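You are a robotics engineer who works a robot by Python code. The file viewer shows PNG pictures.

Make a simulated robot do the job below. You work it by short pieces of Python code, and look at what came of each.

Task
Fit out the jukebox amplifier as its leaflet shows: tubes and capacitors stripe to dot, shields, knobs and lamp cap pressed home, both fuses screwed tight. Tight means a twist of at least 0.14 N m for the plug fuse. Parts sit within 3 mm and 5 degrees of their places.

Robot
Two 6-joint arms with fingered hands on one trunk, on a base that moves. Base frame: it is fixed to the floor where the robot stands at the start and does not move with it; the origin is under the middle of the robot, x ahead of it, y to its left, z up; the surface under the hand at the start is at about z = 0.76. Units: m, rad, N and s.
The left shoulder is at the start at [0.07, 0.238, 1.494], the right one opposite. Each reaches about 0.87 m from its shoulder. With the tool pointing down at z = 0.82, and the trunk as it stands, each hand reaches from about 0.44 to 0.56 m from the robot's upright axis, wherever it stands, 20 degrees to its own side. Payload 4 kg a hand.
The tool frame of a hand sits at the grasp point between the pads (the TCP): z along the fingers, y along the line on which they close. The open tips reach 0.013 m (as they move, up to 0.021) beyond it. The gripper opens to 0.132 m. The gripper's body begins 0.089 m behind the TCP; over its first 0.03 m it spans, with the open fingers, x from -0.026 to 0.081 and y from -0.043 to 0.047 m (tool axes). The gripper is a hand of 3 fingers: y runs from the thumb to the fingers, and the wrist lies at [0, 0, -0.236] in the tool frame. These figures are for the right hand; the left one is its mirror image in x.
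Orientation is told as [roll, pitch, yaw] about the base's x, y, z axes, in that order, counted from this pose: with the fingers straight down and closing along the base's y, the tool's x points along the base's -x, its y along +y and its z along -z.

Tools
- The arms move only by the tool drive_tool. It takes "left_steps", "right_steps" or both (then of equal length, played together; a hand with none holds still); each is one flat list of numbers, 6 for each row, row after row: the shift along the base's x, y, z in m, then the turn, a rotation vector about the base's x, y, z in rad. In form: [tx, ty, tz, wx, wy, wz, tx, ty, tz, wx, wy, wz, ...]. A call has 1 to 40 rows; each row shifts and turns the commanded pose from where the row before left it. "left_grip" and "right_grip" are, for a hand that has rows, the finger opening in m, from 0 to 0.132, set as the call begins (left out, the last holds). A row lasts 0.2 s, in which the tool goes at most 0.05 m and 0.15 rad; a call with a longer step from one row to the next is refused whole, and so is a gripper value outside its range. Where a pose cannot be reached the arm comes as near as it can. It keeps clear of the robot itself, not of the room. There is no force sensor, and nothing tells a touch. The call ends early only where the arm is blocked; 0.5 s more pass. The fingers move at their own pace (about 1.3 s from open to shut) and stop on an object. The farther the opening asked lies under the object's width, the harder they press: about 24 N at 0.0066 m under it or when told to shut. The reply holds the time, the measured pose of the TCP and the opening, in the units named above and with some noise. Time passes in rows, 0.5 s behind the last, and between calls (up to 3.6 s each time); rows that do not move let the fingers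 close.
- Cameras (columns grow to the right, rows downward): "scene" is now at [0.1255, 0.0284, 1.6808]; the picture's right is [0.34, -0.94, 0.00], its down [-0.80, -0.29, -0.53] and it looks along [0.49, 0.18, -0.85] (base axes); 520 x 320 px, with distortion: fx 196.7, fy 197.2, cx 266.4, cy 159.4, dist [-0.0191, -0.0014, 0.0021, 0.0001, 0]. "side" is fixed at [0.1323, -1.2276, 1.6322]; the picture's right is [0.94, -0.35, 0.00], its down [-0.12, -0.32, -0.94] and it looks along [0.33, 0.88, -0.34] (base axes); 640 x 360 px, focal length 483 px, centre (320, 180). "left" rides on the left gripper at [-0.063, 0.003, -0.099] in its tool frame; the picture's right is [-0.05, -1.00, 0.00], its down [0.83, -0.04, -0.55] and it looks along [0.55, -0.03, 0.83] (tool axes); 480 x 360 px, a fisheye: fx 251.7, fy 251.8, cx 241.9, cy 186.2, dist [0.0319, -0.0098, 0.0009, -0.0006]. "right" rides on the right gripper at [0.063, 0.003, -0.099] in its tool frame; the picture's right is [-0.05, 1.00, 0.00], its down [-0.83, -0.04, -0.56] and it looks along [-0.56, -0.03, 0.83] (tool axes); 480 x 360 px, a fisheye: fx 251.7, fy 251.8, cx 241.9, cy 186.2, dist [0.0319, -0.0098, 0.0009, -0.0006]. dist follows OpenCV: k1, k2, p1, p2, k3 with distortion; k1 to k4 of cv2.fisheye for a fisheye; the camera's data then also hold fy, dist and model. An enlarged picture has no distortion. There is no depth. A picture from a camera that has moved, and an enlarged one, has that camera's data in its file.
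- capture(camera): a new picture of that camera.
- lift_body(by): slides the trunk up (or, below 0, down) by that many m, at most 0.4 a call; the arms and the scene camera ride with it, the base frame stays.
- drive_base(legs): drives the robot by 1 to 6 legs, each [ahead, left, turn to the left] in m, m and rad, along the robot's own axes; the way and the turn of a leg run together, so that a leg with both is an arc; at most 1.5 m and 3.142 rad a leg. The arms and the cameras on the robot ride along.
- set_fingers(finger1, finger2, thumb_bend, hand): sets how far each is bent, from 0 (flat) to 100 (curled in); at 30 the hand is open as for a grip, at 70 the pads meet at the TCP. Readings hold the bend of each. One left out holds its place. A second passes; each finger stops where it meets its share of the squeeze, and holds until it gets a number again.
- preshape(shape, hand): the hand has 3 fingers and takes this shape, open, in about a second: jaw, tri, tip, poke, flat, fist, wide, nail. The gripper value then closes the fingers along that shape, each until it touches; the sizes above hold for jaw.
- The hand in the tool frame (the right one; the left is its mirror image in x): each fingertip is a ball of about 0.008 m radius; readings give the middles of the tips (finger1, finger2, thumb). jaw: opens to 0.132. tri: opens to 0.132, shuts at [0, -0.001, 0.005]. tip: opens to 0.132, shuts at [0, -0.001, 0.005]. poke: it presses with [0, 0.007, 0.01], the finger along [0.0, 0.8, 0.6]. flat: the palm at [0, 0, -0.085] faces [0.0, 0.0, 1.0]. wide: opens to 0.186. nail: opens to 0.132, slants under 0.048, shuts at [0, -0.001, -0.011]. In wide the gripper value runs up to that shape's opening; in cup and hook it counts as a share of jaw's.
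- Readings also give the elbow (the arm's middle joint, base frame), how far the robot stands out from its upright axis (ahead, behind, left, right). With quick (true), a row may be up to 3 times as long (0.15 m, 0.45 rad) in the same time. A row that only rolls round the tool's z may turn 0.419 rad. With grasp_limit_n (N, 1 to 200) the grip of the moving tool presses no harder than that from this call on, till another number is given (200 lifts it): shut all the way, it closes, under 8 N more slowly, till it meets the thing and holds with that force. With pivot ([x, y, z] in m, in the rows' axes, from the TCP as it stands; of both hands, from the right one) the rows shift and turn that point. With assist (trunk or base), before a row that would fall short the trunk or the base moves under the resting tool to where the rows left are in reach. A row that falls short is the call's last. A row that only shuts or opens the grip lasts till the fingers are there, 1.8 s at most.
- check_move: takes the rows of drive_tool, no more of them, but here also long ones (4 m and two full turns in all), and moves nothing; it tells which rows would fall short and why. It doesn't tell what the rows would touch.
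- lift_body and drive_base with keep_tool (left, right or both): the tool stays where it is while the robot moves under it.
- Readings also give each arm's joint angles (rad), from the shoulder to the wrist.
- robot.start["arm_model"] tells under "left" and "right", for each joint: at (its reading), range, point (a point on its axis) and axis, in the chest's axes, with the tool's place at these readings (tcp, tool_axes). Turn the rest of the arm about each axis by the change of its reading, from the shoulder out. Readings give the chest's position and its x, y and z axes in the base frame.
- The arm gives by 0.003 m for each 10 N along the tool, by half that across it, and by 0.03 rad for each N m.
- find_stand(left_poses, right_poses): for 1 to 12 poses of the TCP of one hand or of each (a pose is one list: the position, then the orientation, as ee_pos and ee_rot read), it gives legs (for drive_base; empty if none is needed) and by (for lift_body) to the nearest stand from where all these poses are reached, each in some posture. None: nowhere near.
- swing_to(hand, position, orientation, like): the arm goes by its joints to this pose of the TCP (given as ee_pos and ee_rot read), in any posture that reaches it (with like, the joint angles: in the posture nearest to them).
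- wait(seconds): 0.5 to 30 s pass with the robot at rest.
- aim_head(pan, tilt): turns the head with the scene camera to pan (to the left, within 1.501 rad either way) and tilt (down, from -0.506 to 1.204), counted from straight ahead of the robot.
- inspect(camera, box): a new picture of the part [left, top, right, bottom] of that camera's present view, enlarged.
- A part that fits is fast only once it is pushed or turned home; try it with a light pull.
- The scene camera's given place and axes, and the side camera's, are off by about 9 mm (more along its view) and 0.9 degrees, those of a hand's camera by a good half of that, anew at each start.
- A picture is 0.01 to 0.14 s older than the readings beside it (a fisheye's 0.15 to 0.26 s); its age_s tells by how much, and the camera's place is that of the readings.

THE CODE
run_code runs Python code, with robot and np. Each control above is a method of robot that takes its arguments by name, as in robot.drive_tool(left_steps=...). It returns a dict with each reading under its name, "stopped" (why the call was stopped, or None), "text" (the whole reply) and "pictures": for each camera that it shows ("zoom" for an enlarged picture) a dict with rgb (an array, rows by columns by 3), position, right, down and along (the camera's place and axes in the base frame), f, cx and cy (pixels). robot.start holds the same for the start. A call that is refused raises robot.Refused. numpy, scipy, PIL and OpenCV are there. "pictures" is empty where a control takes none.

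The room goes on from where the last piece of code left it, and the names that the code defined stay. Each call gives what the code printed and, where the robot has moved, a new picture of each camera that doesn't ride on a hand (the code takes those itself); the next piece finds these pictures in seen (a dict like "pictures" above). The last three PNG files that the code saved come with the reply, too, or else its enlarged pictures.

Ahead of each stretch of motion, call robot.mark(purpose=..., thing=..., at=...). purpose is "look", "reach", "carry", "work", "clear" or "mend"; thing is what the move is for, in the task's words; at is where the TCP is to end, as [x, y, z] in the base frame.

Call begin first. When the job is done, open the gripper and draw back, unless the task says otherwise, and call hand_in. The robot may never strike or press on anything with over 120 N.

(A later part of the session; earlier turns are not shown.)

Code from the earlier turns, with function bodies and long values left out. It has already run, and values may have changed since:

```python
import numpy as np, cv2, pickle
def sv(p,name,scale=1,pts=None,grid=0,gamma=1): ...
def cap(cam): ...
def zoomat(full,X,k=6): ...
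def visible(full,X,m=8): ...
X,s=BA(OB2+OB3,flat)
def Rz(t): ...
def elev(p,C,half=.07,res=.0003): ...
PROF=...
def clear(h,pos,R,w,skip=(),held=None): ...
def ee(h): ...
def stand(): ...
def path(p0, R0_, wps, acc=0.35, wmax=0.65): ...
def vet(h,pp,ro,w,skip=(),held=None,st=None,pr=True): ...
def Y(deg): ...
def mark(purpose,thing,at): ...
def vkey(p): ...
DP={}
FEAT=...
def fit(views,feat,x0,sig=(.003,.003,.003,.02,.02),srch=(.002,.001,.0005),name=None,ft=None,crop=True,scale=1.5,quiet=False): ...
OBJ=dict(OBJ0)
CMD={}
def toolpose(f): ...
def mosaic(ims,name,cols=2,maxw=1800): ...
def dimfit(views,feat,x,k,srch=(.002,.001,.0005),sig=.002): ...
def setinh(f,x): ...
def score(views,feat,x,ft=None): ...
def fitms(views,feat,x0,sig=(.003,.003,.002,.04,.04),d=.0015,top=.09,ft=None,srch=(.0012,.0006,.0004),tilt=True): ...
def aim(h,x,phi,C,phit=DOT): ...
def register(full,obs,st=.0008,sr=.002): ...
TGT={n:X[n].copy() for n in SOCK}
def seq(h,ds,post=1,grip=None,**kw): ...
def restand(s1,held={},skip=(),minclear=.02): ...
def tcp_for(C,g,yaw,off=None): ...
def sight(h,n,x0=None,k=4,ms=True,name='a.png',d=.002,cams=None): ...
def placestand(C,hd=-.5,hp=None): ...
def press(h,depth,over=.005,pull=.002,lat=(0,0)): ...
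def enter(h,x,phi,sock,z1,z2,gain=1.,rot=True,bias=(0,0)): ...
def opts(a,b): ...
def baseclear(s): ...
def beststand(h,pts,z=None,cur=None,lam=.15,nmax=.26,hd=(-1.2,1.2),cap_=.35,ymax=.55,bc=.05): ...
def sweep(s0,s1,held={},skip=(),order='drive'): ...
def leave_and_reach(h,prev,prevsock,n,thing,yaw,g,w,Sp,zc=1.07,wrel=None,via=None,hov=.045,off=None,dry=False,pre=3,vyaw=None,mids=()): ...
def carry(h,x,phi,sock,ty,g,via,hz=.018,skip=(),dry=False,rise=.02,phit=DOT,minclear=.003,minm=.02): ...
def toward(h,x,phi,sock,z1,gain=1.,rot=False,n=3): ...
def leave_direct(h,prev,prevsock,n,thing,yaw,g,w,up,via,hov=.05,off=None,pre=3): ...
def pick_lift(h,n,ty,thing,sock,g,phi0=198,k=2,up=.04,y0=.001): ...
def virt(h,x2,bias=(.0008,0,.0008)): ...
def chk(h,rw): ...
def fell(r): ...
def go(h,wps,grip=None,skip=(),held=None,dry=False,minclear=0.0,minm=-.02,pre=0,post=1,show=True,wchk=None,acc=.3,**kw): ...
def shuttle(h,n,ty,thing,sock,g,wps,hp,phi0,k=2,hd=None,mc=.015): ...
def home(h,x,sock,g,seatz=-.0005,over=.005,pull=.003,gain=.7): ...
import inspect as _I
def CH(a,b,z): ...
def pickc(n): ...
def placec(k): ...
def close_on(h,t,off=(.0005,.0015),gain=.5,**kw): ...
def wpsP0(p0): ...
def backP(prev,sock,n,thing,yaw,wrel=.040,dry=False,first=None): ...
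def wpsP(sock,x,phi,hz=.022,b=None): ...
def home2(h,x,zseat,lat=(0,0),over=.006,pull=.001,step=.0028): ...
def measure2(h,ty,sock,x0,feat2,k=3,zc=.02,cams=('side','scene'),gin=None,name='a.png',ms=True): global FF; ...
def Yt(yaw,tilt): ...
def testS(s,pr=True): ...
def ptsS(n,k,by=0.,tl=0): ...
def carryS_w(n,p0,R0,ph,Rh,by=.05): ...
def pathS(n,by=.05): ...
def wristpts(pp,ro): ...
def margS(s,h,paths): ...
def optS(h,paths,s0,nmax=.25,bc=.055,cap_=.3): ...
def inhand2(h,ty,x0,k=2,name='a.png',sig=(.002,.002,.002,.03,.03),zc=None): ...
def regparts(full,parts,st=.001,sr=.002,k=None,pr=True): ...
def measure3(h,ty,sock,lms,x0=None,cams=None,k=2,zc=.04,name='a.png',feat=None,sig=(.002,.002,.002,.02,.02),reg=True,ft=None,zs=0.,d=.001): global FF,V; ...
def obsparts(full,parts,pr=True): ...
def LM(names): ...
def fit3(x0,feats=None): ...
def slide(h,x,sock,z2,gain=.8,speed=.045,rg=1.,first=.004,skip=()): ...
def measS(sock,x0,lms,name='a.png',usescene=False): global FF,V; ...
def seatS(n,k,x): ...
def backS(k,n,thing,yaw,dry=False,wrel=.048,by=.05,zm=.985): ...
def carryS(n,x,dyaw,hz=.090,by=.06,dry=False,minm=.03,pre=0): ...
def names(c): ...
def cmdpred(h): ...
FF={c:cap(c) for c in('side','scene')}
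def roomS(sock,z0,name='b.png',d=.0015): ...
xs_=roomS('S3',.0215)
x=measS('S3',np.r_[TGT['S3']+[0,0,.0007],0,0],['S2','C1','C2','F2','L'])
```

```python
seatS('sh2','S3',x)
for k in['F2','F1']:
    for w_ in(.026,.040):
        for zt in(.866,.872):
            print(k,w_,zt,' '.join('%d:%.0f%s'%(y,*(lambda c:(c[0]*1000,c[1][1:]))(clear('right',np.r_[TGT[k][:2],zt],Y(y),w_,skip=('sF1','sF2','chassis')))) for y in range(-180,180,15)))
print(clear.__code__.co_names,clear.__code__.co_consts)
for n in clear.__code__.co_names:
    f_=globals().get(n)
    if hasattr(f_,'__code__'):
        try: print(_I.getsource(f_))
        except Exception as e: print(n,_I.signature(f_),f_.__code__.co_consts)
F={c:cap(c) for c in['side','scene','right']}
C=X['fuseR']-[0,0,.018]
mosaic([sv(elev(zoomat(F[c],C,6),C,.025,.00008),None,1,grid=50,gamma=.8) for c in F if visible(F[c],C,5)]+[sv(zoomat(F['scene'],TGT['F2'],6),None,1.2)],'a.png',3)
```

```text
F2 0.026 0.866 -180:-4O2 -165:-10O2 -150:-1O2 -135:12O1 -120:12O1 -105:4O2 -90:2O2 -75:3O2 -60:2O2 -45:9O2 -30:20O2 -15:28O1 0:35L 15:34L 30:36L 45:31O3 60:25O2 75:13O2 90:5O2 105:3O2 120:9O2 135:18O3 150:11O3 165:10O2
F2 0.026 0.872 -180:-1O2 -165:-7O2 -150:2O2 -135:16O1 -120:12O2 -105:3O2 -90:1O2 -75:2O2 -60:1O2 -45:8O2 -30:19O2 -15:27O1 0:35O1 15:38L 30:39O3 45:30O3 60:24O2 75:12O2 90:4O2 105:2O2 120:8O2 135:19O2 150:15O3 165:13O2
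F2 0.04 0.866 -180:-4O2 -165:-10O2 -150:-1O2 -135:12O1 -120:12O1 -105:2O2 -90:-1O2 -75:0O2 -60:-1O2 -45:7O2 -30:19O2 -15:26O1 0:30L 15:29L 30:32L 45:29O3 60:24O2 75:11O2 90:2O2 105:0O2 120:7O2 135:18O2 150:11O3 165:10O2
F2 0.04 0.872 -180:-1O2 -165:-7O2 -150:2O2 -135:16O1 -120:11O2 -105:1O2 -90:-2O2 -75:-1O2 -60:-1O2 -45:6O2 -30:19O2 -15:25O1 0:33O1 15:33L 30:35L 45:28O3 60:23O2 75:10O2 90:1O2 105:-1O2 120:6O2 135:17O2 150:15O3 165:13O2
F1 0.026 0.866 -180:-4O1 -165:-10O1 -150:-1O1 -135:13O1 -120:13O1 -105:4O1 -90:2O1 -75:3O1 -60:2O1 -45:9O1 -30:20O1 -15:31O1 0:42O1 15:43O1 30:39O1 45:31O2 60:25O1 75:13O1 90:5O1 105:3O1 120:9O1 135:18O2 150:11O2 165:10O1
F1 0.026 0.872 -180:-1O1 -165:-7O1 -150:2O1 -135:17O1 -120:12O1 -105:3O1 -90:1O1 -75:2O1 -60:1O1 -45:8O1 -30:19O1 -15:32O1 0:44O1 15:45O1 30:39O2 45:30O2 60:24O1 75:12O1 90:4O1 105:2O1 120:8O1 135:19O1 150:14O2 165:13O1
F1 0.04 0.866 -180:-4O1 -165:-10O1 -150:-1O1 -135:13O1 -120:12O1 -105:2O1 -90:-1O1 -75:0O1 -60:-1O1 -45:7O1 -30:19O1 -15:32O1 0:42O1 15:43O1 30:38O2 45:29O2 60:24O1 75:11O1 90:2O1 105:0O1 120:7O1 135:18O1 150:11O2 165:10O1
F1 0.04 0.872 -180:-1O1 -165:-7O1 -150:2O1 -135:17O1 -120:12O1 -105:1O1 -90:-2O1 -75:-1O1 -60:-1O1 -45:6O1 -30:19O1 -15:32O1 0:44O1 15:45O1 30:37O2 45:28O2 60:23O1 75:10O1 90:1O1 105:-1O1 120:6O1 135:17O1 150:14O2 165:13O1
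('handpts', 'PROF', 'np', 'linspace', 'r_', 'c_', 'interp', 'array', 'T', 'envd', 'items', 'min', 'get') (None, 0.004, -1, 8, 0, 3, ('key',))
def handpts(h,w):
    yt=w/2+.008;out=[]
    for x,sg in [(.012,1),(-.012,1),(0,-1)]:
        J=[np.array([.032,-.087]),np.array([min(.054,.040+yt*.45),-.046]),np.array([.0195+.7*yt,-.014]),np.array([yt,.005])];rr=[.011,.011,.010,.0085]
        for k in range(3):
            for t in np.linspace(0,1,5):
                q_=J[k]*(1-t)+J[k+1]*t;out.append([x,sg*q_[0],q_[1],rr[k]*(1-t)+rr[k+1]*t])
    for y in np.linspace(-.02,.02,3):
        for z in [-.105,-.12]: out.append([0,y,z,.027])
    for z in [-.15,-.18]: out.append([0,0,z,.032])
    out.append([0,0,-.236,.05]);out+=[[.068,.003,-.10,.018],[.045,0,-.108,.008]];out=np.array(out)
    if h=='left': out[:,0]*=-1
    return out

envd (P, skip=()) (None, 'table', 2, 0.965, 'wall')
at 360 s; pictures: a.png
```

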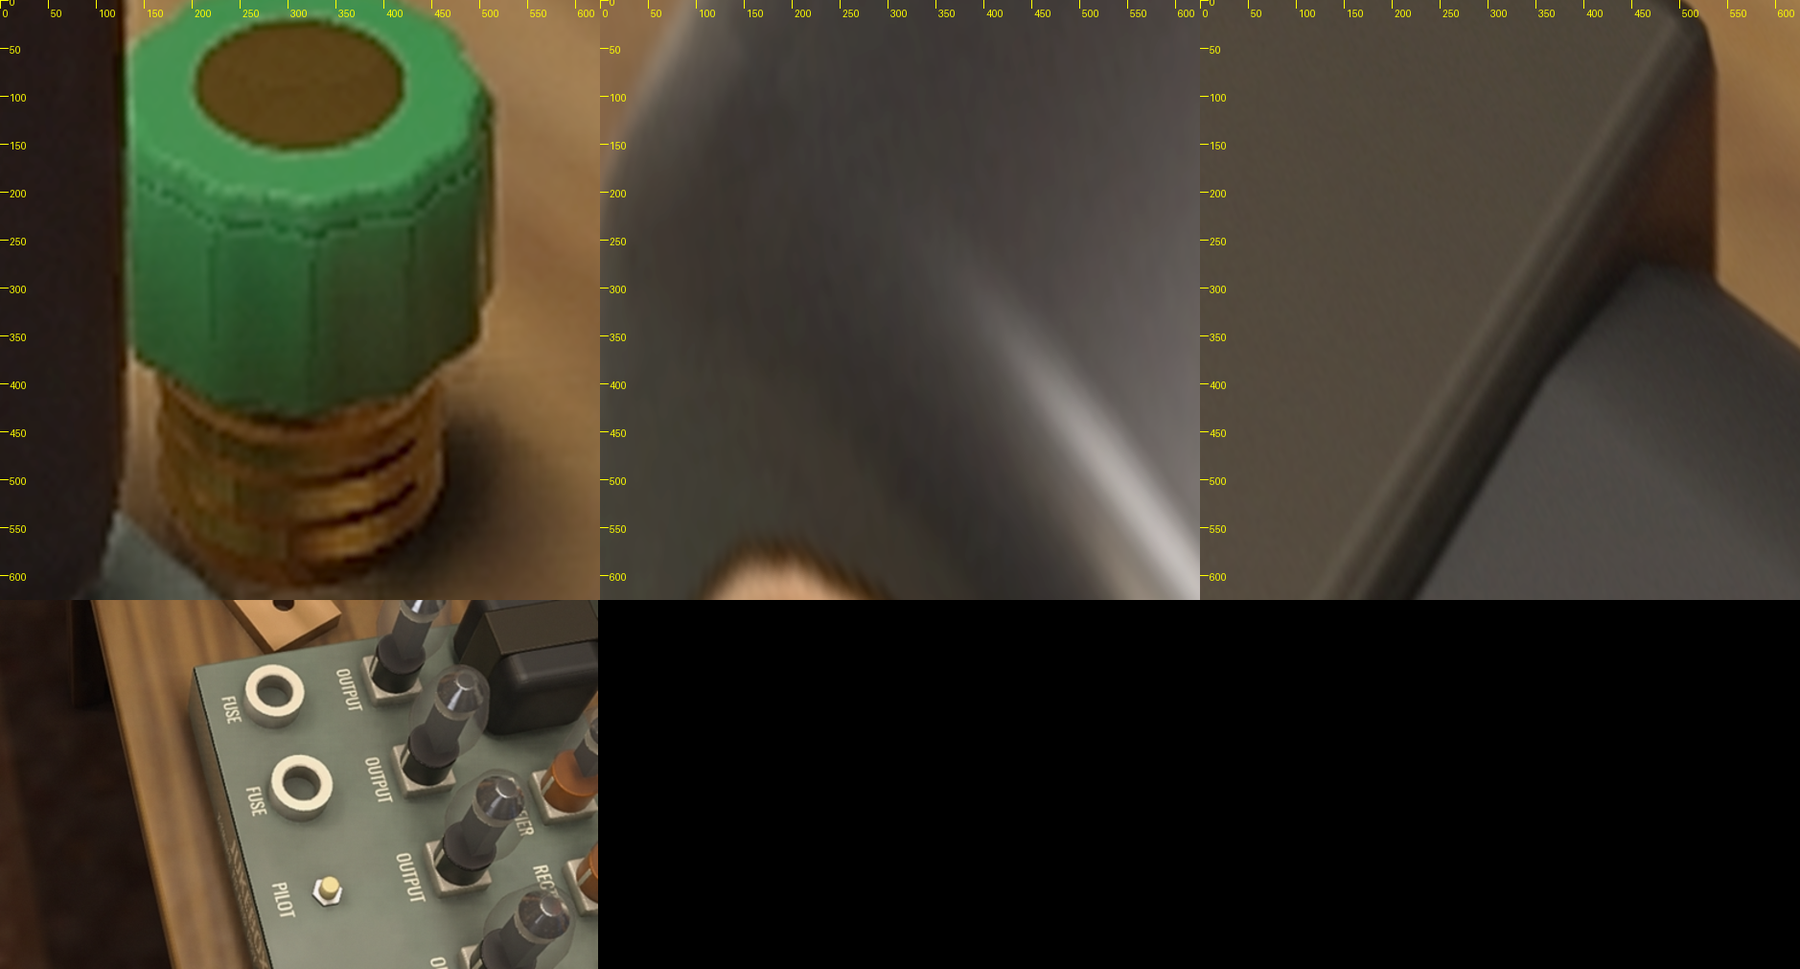

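```python
gF=.034
print('fuseR',' '.join('%d:%.0f%s'%(y,*(lambda c:(c[0]*1000,c[1]))(min(clear('right',OBJ['fuseR'][1]+[0,0,gF+q],Y(y),.05,skip=('fuseR','table')) for q in(0,.04,.08)))) for y in range(-180,180,15)))
print('fuseL',' '.join('%d:%.0f%s'%(y,*(lambda c:(c[0]*1000,c[1]))(min(clear('left',OBJ['fuseL'][1]+[0,0,gF+q],Y(y),.05,skip=('fuseL','table')) for q in(0,.04,.08)))) for y in range(-180,180,30)))
print('lamp',' '.join('%d:%.0f%s'%(y,*(lambda c:(c[0]*1000,c[1]))(min(clear('left',OBJ['lamp'][1]+[0,0,.016+q],Y(y),.04,skip=('lamp','table')) for q in(0,.04,.08)))) for y in range(-180,180,15)))
def P3(C,*zs): return [np.r_[np.array(C)[:2],z] for z in zs]
A=P3(OBJ['fuseL'][1],.793,.86)+P3(TGT['F1'],.866,.93);B=P3(OBJ['lamp'][1],.775,.86)+P3(TGT['L'],.85,.92)+[CH(-110,250,.93)];Kk=P3(OBJ['knobL'][1],.78,.85)+P3(TGT['K1'],.855,.92)+[CH(-110,250,.93)]
for nm,pts in [('fuseL',A),('lamp',B),('fuseL+lamp',A+B),('knobL',Kk)]:
    print(nm,beststand('left',pts,hd=(-1.4,.6)),beststand('left',pts,hd=(-1.4,.6),z=1.494))
for nm,k in [('knobR1','K2'),('knobR1','K3'),('knobR2','K3'),('knobR2','K2')]:
    a=OBJ[nm][1];pts=P3(a,.78,.86)+P3(TGT[k],.855,.92)+[np.r_[.62,-.25,.93]]
    print(nm,k,beststand('right',pts,hd=(0,1.75)),beststand('left',pts,hd=(-1.6,.6)))
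```

```text
fuseR -180:26knobR1 -165:25knobR1 -150:25knobR1 -135:27chassis -120:17chassis -105:10chassis -90:6chassis -75:6chassis -60:8chassis -45:14chassis -30:23chassis -15:22iC2 0:16iC2 15:9tr2 30:2tr2 45:9tr2 60:10chassis 75:6chassis 90:5chassis 105:5chassis 120:5chassis 135:8chassis 150:14chassis 165:24chassis
fuseL -180:70rack -150:60knobL -120:48rack -90:42rack -60:42rack -30:46rack 0:58rack 30:51knobL 60:49knobL 90:46rack 120:44rack 150:53rack
lamp -180:34leaflet -165:28leaflet -150:21leaflet -135:16leaflet -120:13leaflet -105:10leaflet -90:9leaflet -75:11leaflet -60:9leaflet -45:10leaflet -30:13leaflet -15:17leaflet 0:20leaflet 15:19leaflet 30:22leaflet 45:25leaflet 60:20leaflet 75:15leaflet 90:12leaflet 105:11leaflet 120:12leaflet 135:16leaflet 150:21leaflet 165:27leaflet
fuseL (array([-0.173,  0.421, -0.958,  1.491]), np.float64(0.369)) (array([-0.147,  0.445, -1.031,  1.494]), np.float64(0.378))
lamp (array([-0.042,  0.442, -1.298,  1.487]), np.float64(0.36)) (array([-0.04 ,  0.43 , -1.297,  1.494]), np.float64(0.381))
fuseL+lamp (array([-0.003,  0.048, -0.553,  1.446]), np.float64(0.182)) (array([ 0.015,  0.104, -0.696,  1.494]), np.float64(0.153))
knobL (array([-0.171,  0.149, -0.673,  1.432]), np.float64(0.165)) (array([-0.108,  0.192, -0.785,  1.494]), np.float64(0.144))
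knobR1 K2 (array([ 0.187, -0.435,  1.548,  1.485]), np.float64(0.234)) (array([ 0.168,  0.157, -1.581,  1.464]), np.float64(0.353))
knobR1 K3 (array([0.227, 0.052, 0.298, 1.489]), np.float64(0.333)) (array([ 0.116,  0.051, -1.433,  1.448]), np.float64(0.361))
knobR2 K3 (array([ 0.26 , -0.318,  1.518,  1.47 ]), np.float64(-0.103)) (array([ 0.218,  0.115, -1.543,  1.401]), np.float64(0.148))
knobR2 K2 (array([ 0.283, -0.317,  1.638,  1.495]), np.float64(-0.113)) (array([ 0.211,  0.149, -1.552,  1.381]), np.float64(0.124))
at 360 s; pictures: none, as the robot has not moved
```

```python
FEAT['F']=[('c',.036,.0084,'all'),('c',.0003,.0118,'low'),('s',.003,.013,.0122,.0122),('s',.020,.033,.0158,.0158)]
def reachF(yaw,w_=.046,dry=True):
    p0=CMD['right'][0];pg=tcp_for(OBJ['fuseR'][1],gF,yaw,off=(0,.0015))
    w=[(p0+[0,0,.025],None,.09),(p0+[.004,0,.062],None,.15,.02),(np.r_[pg[:2]+[-.01,-.008],.965],Y(yaw),.2,.04),(pg+[0,0,.04],None,.14)]
    if dry:
        pp,ro=path(*CMD['right'],w+[(pg,None,.05)],.3);return vet('right',pp,ro,w_,('iS3','iP3','fuseR','table'))
    mark('reach','right fuse',pg);return go('right',w,grip=w_,pre=3,post=2,skip=('iS3','iP3'),minclear=.005,minm=.03)
for y in(120,130,135,140,145): print(y,end=' ');reachF(y)
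```

```text
120 rows 18 margins [0.72 0.11 0.31 2.49 0.24 0.16] clear 6.1 mm chassis row 18
130 rows 18 margins [0.72 0.11 0.31 2.49 0.24 0.16] clear 7.7 mm chassis row 18
135 rows 18 margins [0.72 0.11 0.31 2.49 0.24 0.14] clear 9.0 mm chassis row 18
140 rows 18 margins [0.72 0.11 0.31 2.49 0.24 0.05] clear 10.7 mm chassis row 18
145 rows 18 margins [ 0.72  0.11  0.31  2.49  0.24 -0.04] clear 12.0 mm iS2 row 0
at 360 s; pictures: none, as the robot has not moved
```

```python
reachF(138,dry=False)
x,p,R,f=sight('right','fuseR',k=3.5)
mosaic([sv(zoomat(f,OBJ['fuseR'][1]+[0,0,.025],4),None,1.6)],'b.png',1)
```

```text
rows 15 margins [0.72 0.11 0.37 2.49 0.24 0.14] clear 12.0 mm iS2 row 0
t 365.2 right [ 0.7328 -0.0432  0.8336] [  0.34   0.   137.91] w 0.0459 q [ 0.16  0.27  0.    1.09  0.28 -1.27 -2.86] stand [ 0.2456 -0.344   1.252   1.4951]
   tips [[0.0117, 0.0307, 0.0052], [-0.0112, 0.0307, 0.0052], [0.0001, -0.0317, 0.004]] [56.0, 56.0, 56.0]
   err mm [-0.3 -0.3  0.1] rot deg [-0.26  0.23 -0.09]
fit [ 0.7331 -0.0438  0.7595] tilt deg [-0.01 -0.  ] sd [0.09 0.07 0.19] [0.06 0.06] [('right', 48, 0.81)]
part in tool [-0.56  1.67 73.54] tool [ 0.735  -0.0425  0.833 ] cmd [ 0.7331 -0.0429  0.8335]
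at 365 s; pictures: scene, side, a.png, b.png
```

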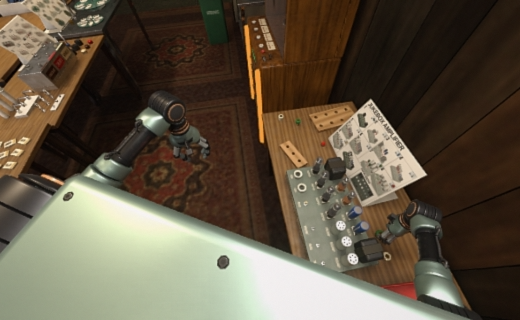

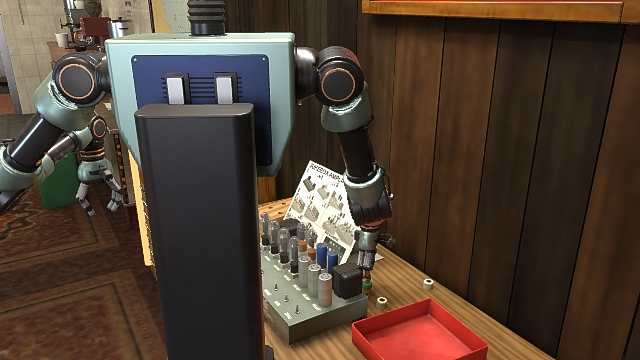

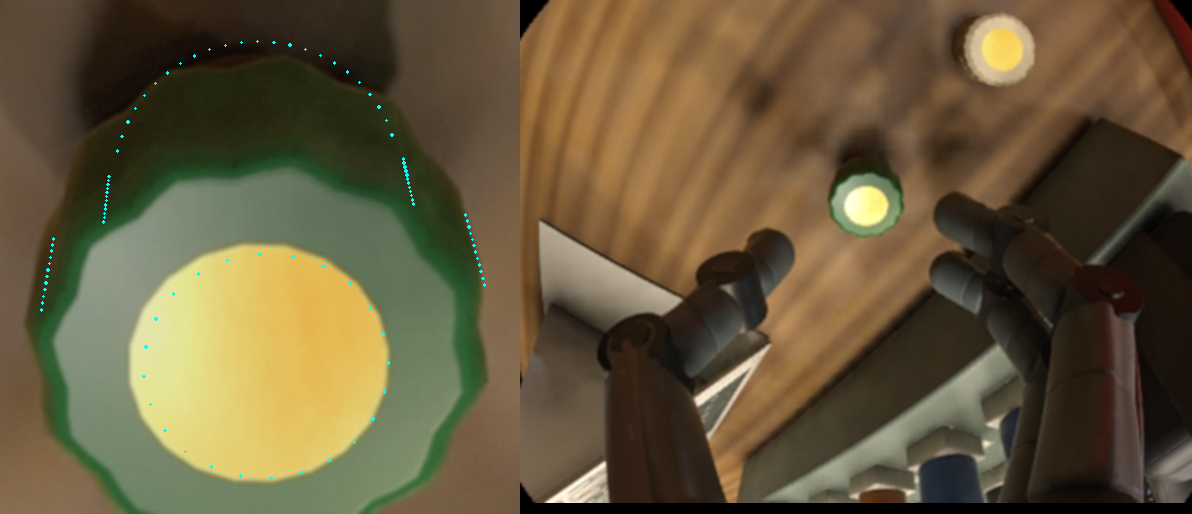

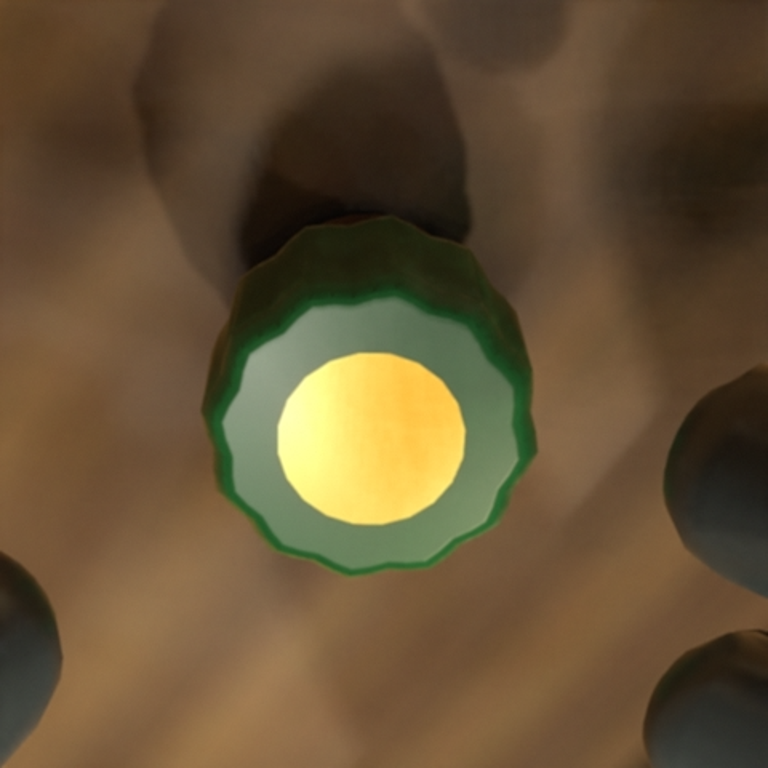

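```python
FEAT['F']=[('c',.036,.0089,'all'),('c',.0003,.0118,'low'),('s',.003,.013,.0122,.0122),('s',.020,.033,.0158,.0158)]
FEAT['Ft']=FEAT['F'][:1];PROF['Ft']=PROF['F']
def sight2(h,n,feat,x0=None,k=3.5,zc=.03,name='a.png',d=.002,sz=2e-4):
    f=cap(h);x0=OBJ[n][1] if x0 is None else x0;z=zoomat(f,x0[:3]+[0,0,zc],k)
    x,ims=fitms([z],feat,x0[:3],sig=(.004,.004,sz,1e-4,1e-4),tilt=False,d=d,srch=(.0015,.001,.0006,.0004));p,R=toolpose(f)
    t=R.T@(x[:3]-p);print('part in tool',(t*1000).round(2),'tool',p,'cmd',CMD[h][0])
    mosaic(ims+[sv(f,None,1.4)],name,2);return x,p,R,f,t
x,p,R,f,t=sight2('right','fuseR',FEAT['Ft'],x)
d=R@np.r_[t[0]-0,t[1]-.0015,0]*.8;d[2]=-(CMD['right'][0][2]-(.7595+gF))
go('right',[(CMD['right'][0]+d,None,.05)],skip=('fuseR','table'),post=2)
x,p,R,f,t=sight2('right','fuseR',FEAT['Ft'],x,k=3)
C=X['fuseR']-[0,0,.018];mosaic([sv(elev(zoomat(cap('side'),C,6),C,.04,.0001),None,1,gamma=.7)],'b.png',1)
```

```text
fit [ 0.7335 -0.0435  0.7595] tilt deg [-0. -0.] sd [0.09 0.09 0.19] [0.01 0.01] [('right', 24, 1.0)]
part in tool [-0.38  1.17 73.55] tool [ 0.735  -0.0425  0.833 ] cmd [ 0.7331 -0.0429  0.8335]
rows 5 margins [1.32 0.41 0.3  2.58 0.75 0.09] clear 10.0 mm chassis row 5
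t 366.7 right [ 0.7349 -0.0447  0.7926] [  0.34   0.   137.85] w 0.0459 q [ 0.25  0.24  0.    0.83  0.26 -1.1  -2.91] stand [ 0.2456 -0.344   1.252   1.4951]
   tips [[0.0117, 0.0307, 0.0052], [-0.0112, 0.0307, 0.0052], [0.0001, -0.0317, 0.004]] [56.0, 56.0, 56.0]
   err mm [ 1.9 -2.2 -0.9] rot deg [-0.26  0.23 -0.15]
fit [ 0.7322 -0.0436  0.7597] tilt deg [0. 0.] sd [0.12 0.11 0.19] [0.01 0.01] [('right', 24, 1.0)]
part in tool [-1.23  1.81 33.73] tool [ 0.7345 -0.0429  0.7934] cmd [ 0.733  -0.0425  0.7935]
at 367 s; pictures: scene, side, a.png, b.png
```

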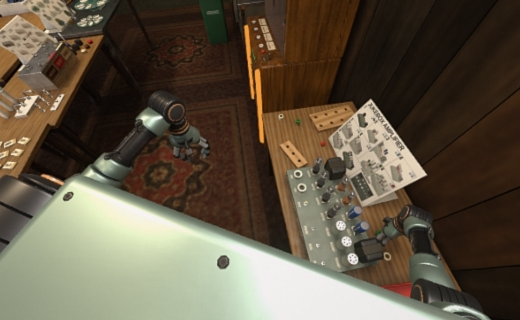

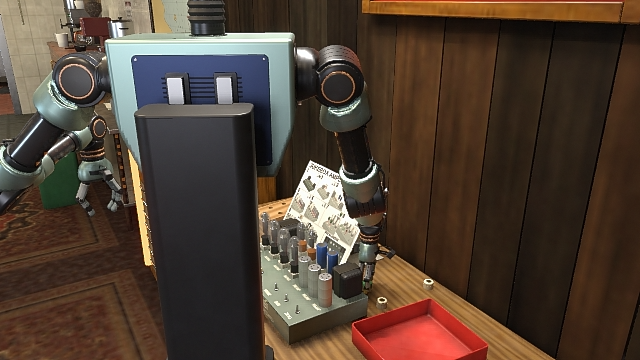

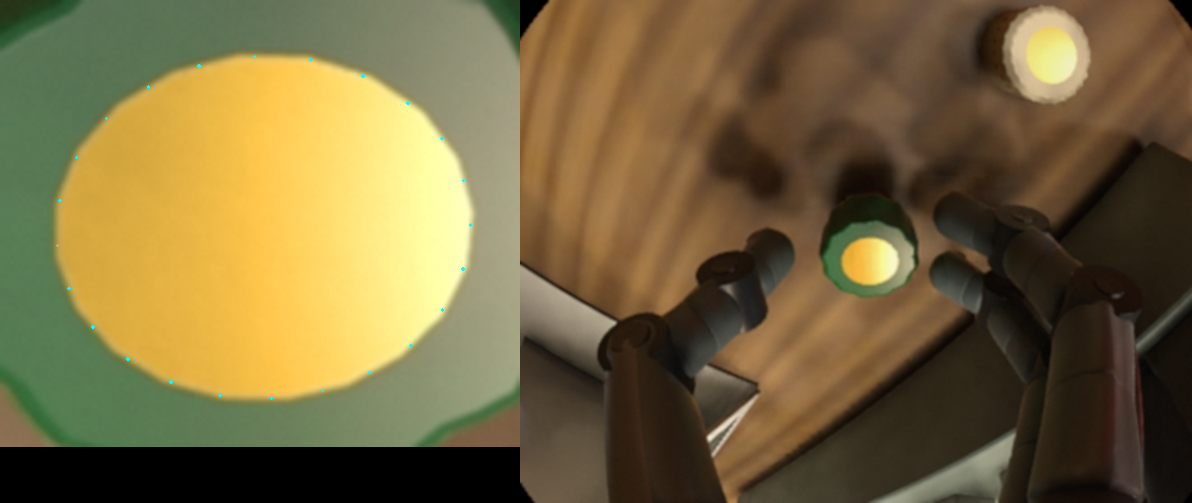

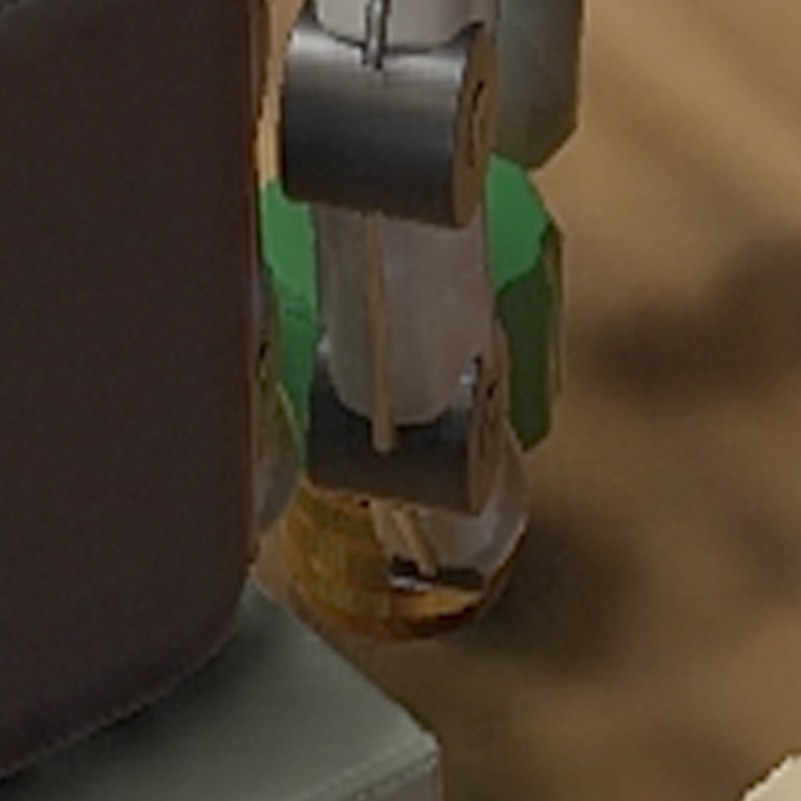

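```python
seq('right',[((0,0,0),5)],post=0,grip=0.0)
mark('carry','right fuse',TGT['F2']+[0,0,.017])
f=cap('right');z=zoomat(f,x[:3]+[0,0,.03],3)
x,ims=fitms([z],FEAT['Ft']+FEAT['F'][3:],np.r_[x[:3]+[0,0,.001],0,0],sig=(.002,.002,.001,.02,.02),d=.001);setinh(f,x);mosaic(ims+[sv(f,None,1.4)],'a.png',2)
X1=np.array([-.08,.08,.72,1.494]);hp=Rz(-X1[2])@np.r_[TGT['F2'][:2]-X1[:2],0];print(hp)
s=stand();pt=np.r_[s[:2]+(Rz(s[2])@(hp+[.0,-.02,0]))[:2],1.03];print(pt)
p0=CMD['right'][0];w1=[(p0+[0,0,.015],None,.05),(p0+[0,0,.17],None,.18,.04),(pt,Y(78+np.degrees(s[2]-X1[2])),.18)]
pp,ro=go('right',w1,skip=('fuseR','table'),held=('F',gF),dry=True)
sv2=CMD['right'];CMD['right']=(pp[-1],ro[-1].as_matrix());print(sweep(stand(),X1,{'right':('F',gF)},('fuseR',)));CMD['right']=sv2
print(ARM['right'].solve(X1,np.array(P3(TGT['F2'],.866,1.03)),Y(78)),ARM['right'].solve(X1,np.array(P3(TGT['F2'],.866)),Y(-45)))
```

```text
t 368.6 right [ 0.7351 -0.0449  0.7926] [  0.23   0.   137.97] w 0.0256 q [ 0.25  0.24  0.    0.83  0.26 -1.1  -2.91] stand [ 0.2456 -0.344   1.252   1.4951]
   tips [[0.013, 0.0192, 0.0048], [-0.0128, 0.0204, 0.0051], [0.0, -0.0211, 0.0041]] [64.0, 63.0, 62.0]
   moved mm [ 0.2 -0.2  0. ] err [ 2.1 -2.4 -0.9] rot [-0.17  0.15 -0.03]
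fit [ 0.7322 -0.0423  0.7602] tilt deg [0.7  0.32] sd [0.38 0.34 0.3 ] [0.51 0.56] [('right', 39, 0.95)]
in hand [-2.48  0.75 33.14] [0.73 0.75]
[ 0.4068 -0.2722  0.    ]
[ 0.6506 -0.0493  1.03  ]
rows 13 margins [1.15 0.41 0.3  2.49 0.08 0.09] clear 13.3 mm chassis row 0
  base clear 58 mm
  sweep left 306 mm table
  sweep right 23 mm iO4
0.02264899284232567
(array([[-0.0078,  0.0959, -0.    ,  1.4383,  0.0948, -1.4338, -2.2248],
       [ 0.006 ,  0.1599,  0.    ,  1.9429,  0.1699, -1.9467, -2.1508]]), array([[1.1441, 0.2659, 1.075 , 2.7672, 0.5732],
       [1.1579, 0.3299, 0.5704, 2.6921, 0.0603]])) (array([[-0.0075,  0.0959, -0.    ,  1.4379,  0.0949, -1.4338, -0.078 ]]), array([[1.1444, 0.2659, 1.0754, 2.7671, 0.5732]]))
at 369 s; pictures: scene, side, a.png
```

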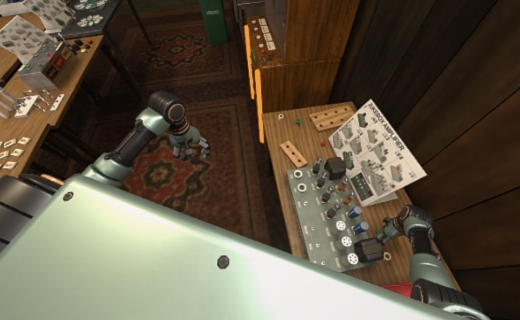

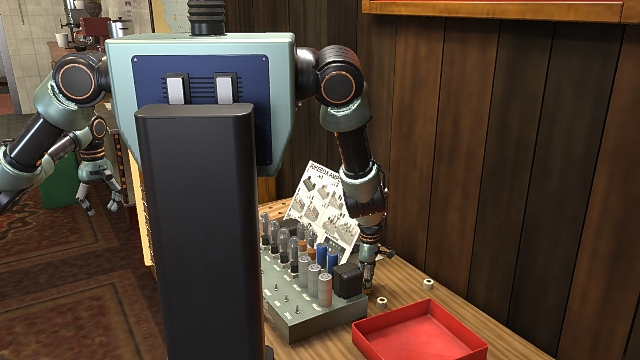

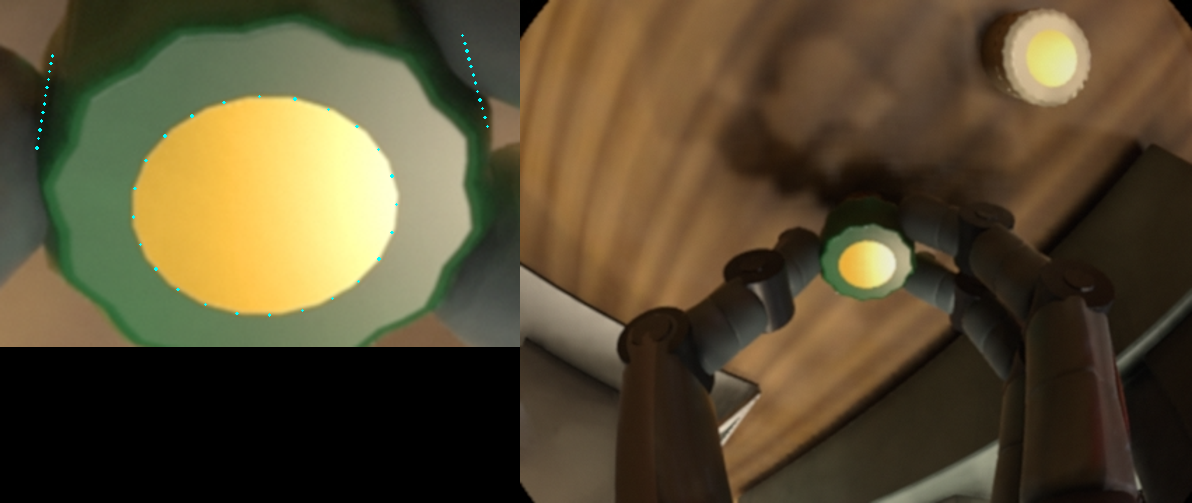

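```python
go('right',w1,skip=('fuseR','table'),held=('F',gF),post=0,show=False,minclear=.008,minm=.03)
restand(X1,held={'right':('F',gF)},skip=('fuseR',),minclear=.015)
FEAT['Fs']=[('c',.036,.0089,'all'),('c',.0003,.0115,'low'),('s',.003,.013,.0122,.0122),('s',.020,.033,.0158,.0158)]
xp=cmdpred('right');F={c:cap(c) for c in('side','scene')};Vv=[zoomat(F[c],xp[:3]+[0,0,.02],6) for c in F]
x2,ims=fitms(Vv,FEAT['Fs'],xp,sig=(.003,.003,.003,.02,.02),d=.0015);print(xp,x2)
mosaic(ims+[sv(elev(Vv[0],x2[:3]+[0,0,.018],.03,.0001),None,1,gamma=.7)],'a.png',3)
```

```text
rows 13 margins [1.15 0.41 0.3  2.49 0.08 0.09] clear 13.3 mm chassis row 0
  base clear 58 mm
  sweep left 306 mm table
  sweep right 23 mm iO4
stand [-0.0741  0.085   0.703   1.4932] wanted [-0.08   0.08   0.72   1.494]
t 375.3 left [-0.0283  0.6478  1.0798] [ -0.11  -0.23 -96.6 ] w 0.0401 q [-0.05  0.8   0.    1.96  0.82 -1.79 -0.54] stand [-0.0741  0.085   0.703   1.4932]
   tips [[-0.0117, 0.0287, 0.0042], [0.012, 0.0271, 0.0052], [-0.0002, -0.03, 0.0039]] [58.0, 58.0, 58.0]
t 375.3 right [0.4266 0.1251 1.0285] [ 0.34 -0.17 77.52] w 0.0253 q [-0.    0.23  0.    1.94  0.25 -1.93 -2.13] stand [-0.0741  0.085   0.703   1.4932]
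   tips [[0.013, 0.0192, 0.0048], [-0.0128, 0.0204, 0.0051], [-0.0001, -0.0213, 0.0036]] [64.0, 63.0, 62.0]
fit [0.425  0.1285 0.9953] tilt deg [ 2.65 -1.24] sd [0.15 0.18 0.12] [0.37 0.38] [('side', 62, 0.71), ('scene', 50, 0.64)]
[ 0.4258  0.1279  0.995   0.0095 -0.0156] [ 0.425   0.1285  0.9953  0.0462 -0.0216]
at 375 s; pictures: scene, side, a.png
```

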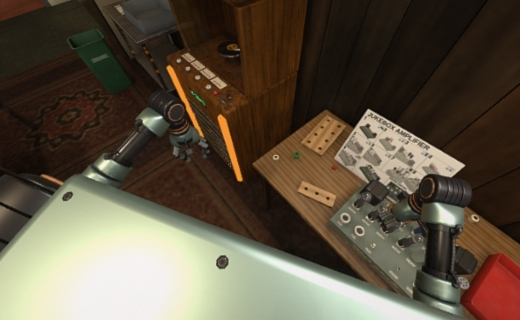

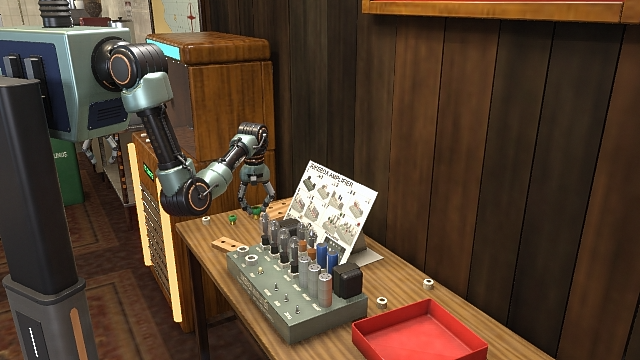

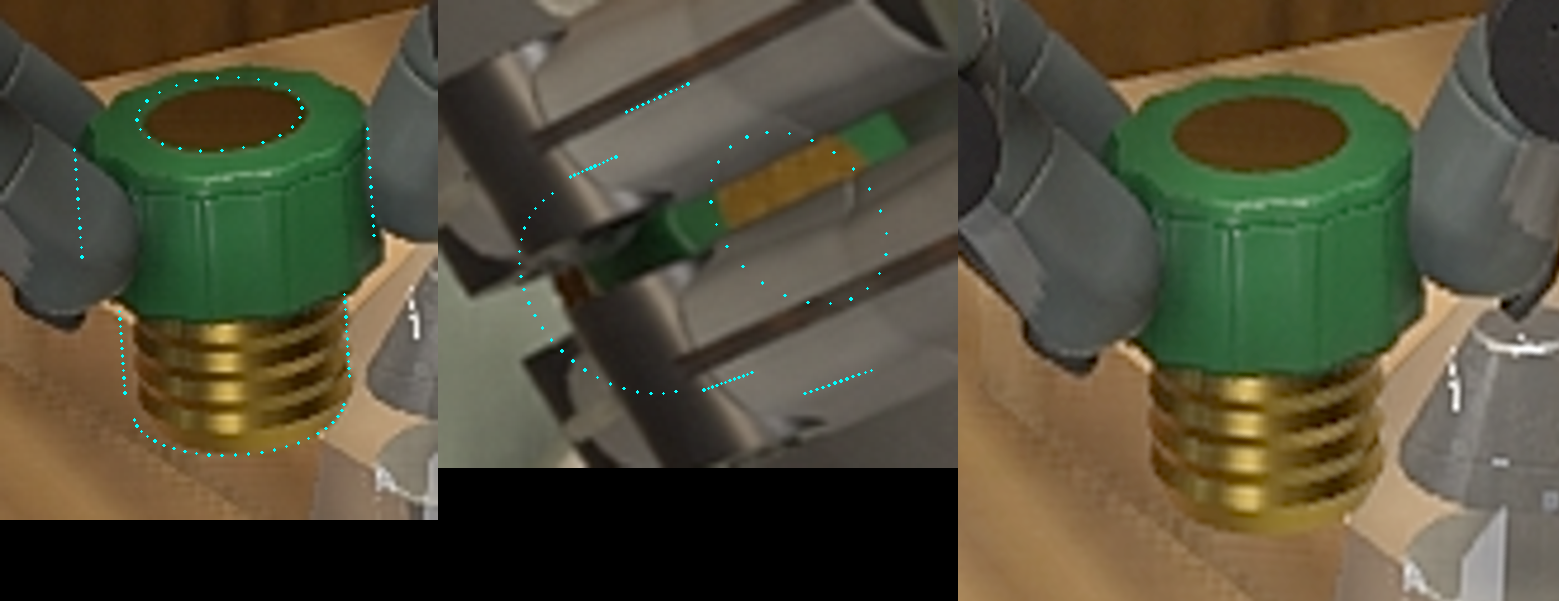

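```python
fe=[('c',.036,.0088,'all'),('c',.0005,.0105,'low'),('s',.003,.013,.0115,.0115)]
xs_,ims=fitms(Vv[:1],fe,xp,sig=(.001,.001,.001,.02,.02),d=.001);print(xs_)
fe[1]=dimfit(Vv[:1],fe,[xs_],1);xs_,ims=fit(Vv[:1],fe,xs_,sig=(.001,.001,.001,.02,.02),srch=(.0004,));FEAT['Fs']=fe
xv=np.r_[xp[:3],(xp[3:]+xs_[3:])/2*.7]
ph,Rh=aim('right',xv,None,TGT['F2']+[0,0,.007]);p0=CMD['right'][0]
go('right',[(np.r_[ph[:2]-[.004,0],.995],Rh,.15,.02),(ph+[0,0,.02],None,.15,.01),(ph,None,.05)],skip=('sF2',),held=('F',gF-.008),post=2,minclear=.007,minm=.02)
def measF(h,sock,x0=None,name='a.png',ring=True):
    global FF
    FF={c:cap(c) for c in(h,'side','scene')};fh=FF[h];DP[vkey(fh)]=np.zeros(6)
    x0=cmdpred(h) if x0 is None else np.r_[x0,np.zeros(5-len(x0))]
    oth='F1' if sock=='F2' else 'F2'
    parts=LM(['L'] if 'L' not in DONE else [])+([(oth,[('c',0,.0196,'all')],TGT[oth],0)] if oth not in DONE else [])+[('own',[('c',0,.0196,'front')],TGT[sock],0)]
    for it in range(2):
        obs,im0=obsparts(fh,parts,pr=it);register(fh,obs,.0015,.002)
    Vv=[zoomat(fh,x0[:3]+[0,0,.028],3),zoomat(FF['side'],x0[:3]+[0,0,.018],6)]
    x,ims=fitms(Vv,FEAT['Fs'],x0,sig=(.002,.002,.0015,.015,.015),d=.001,ft=[FEAT['Ft'],FEAT['Fs'] if x0[2]>TGT[sock][2]+.001 else FEAT['Ft']]);setinh(fh,x)
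    print('OFF mm',((x[:3]-TGT[sock])*1000).round(2),'tilt',np.degrees(x[3:]).round(2),'hand z',CMD[h][0][2].round(4),ee(h)[0][2])
    C=TGT[sock]+[0,0,.012]
    mosaic(ims+[sv(elev(Vv[1],C,.0325,.000125),None,1,gamma=.8),sv(zoomat(fh,TGT[sock]+[0,0,.005],2.5),None,1.1),sv(zoomat(FF['scene'],C,6),None,1.2)],name,3);return x
DONE=set()
x=measF('right','F2')
```

```text
fit [0.4258 0.1283 0.9945] tilt deg [ 1.17 -1.32] sd [0.22 0.88 0.44] [0.6  0.35] [('side', 71, 0.89)]
[ 0.4258  0.1283  0.9945  0.0204 -0.0231]
('c', 0.0005, 0.0105, 'low') -> [0.0004 0.0102] inl 1.0 25
fit [0.4259 0.1284 0.9943] tilt deg [ 0.99 -1.36] sd [0.22 0.88 0.44] [0.59 0.35] [('side', 71, 0.97)]
rows 9 margins [1.11 0.26 0.59 2.6  0.08 0.78] clear 13.0 mm iO2 row 9
t 378.3 right [0.4078 0.1412 0.8903] [ 1.03  0.57 77.46] w 0.0252 q [-0.03  0.08  0.    1.55  0.09 -1.54 -2.22] stand [-0.0741  0.0851  0.703   1.4946]
   tips [[0.0121, 0.0177, 0.0055], [-0.0128, 0.0204, 0.0051], [0.0002, -0.0208, 0.0039]] [64.0, 63.0, 62.0]
   err mm [ 1.9 -0.1 -0. ] rot deg [0.21 0.35 0.43]
 reg right 3 [-0.14 -0.3   0.67  0.04  0.09 -0.78] rms 0.89
right L(0.5,0.1|0.74) F1(0.2,-0.1|0.48) own(-0.3,-0.2|0.94)
 reg right 3 [-0.25 -0.28  0.76  0.01  0.1  -0.75] rms 1.10
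fit [0.406  0.1423 0.8587] tilt deg [ 0.09 -0.59] sd [0.15 0.44 0.19] [0.5  0.26] [('right', 15, 0.87), ('side', 69, 0.87)]
in hand [-2.1  -0.45 31.83] [0.77 1.79]
OFF mm [ 0.69 -1.3   8.53] tilt [ 0.09 -0.59] hand z 0.8903 0.8903
at 378 s; pictures: scene, side, a.png
```

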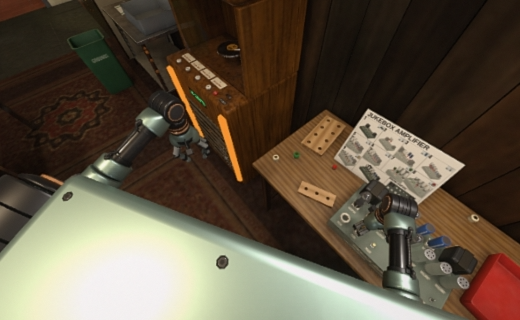

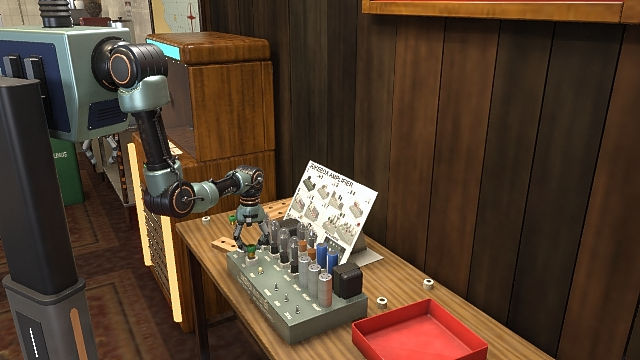

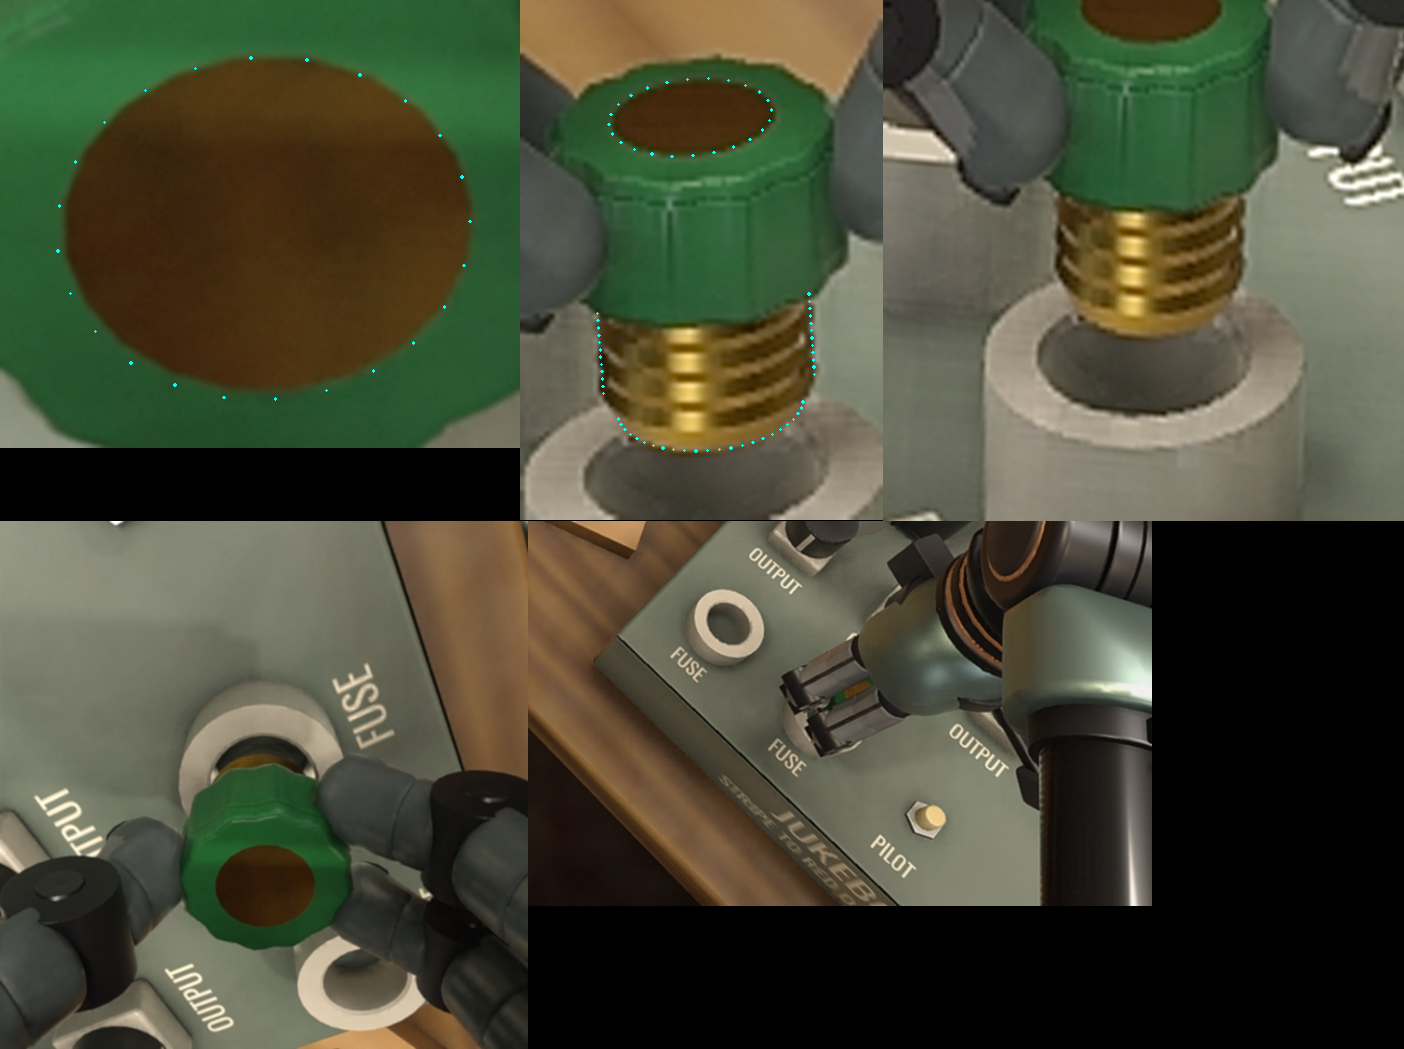

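```python
seq('right',[((-.0005,.0009,-.004),1),((0,0,-.0105),4)])
x=measF('right','F2',np.r_[TGT['F2']+[0,0,-.006],x[3:]])
```

```text
t 379.8 right [0.4064 0.1416 0.8769] [ 1.03  0.57 77.46] w 0.0252 q [-0.02  0.08  0.    1.5   0.09 -1.49 -2.23] stand [-0.0741  0.0851  0.703   1.4946]
   tips [[0.0121, 0.0177, 0.0055], [-0.0128, 0.0204, 0.0051], [0.0002, -0.0208, 0.0039]] [64.0, 63.0, 62.0]
   moved mm [ -1.4   0.4 -13.4] err [ 1.  -0.6  1.1] rot [0.21 0.35 0.43]
 reg right 3 [-0.44  0.09 -0.15 -0.23  0.09  0.11] rms 1.01
right L(0.1,0.1|0.75) F1(0.1,0.2|0.49) own(-0.4,-0.2|0.90)
 reg right 3 [-0.37  0.07 -0.14 -0.28  0.06  0.29] rms 0.94
fit [0.4049 0.1436 0.8431] tilt deg [-0.29 -0.12] sd [0.41 0.38 0.21] [0.51 0.65] [('right', 24, 1.0), ('side', 24, 0.83)]
in hand [-2.62  0.08 33.41] [0.2  1.19]
OFF mm [-0.36 -0.05 -7.04] tilt [-0.29 -0.12] hand z 0.8758 0.8769
at 380 s; pictures: scene, side, a.png
```

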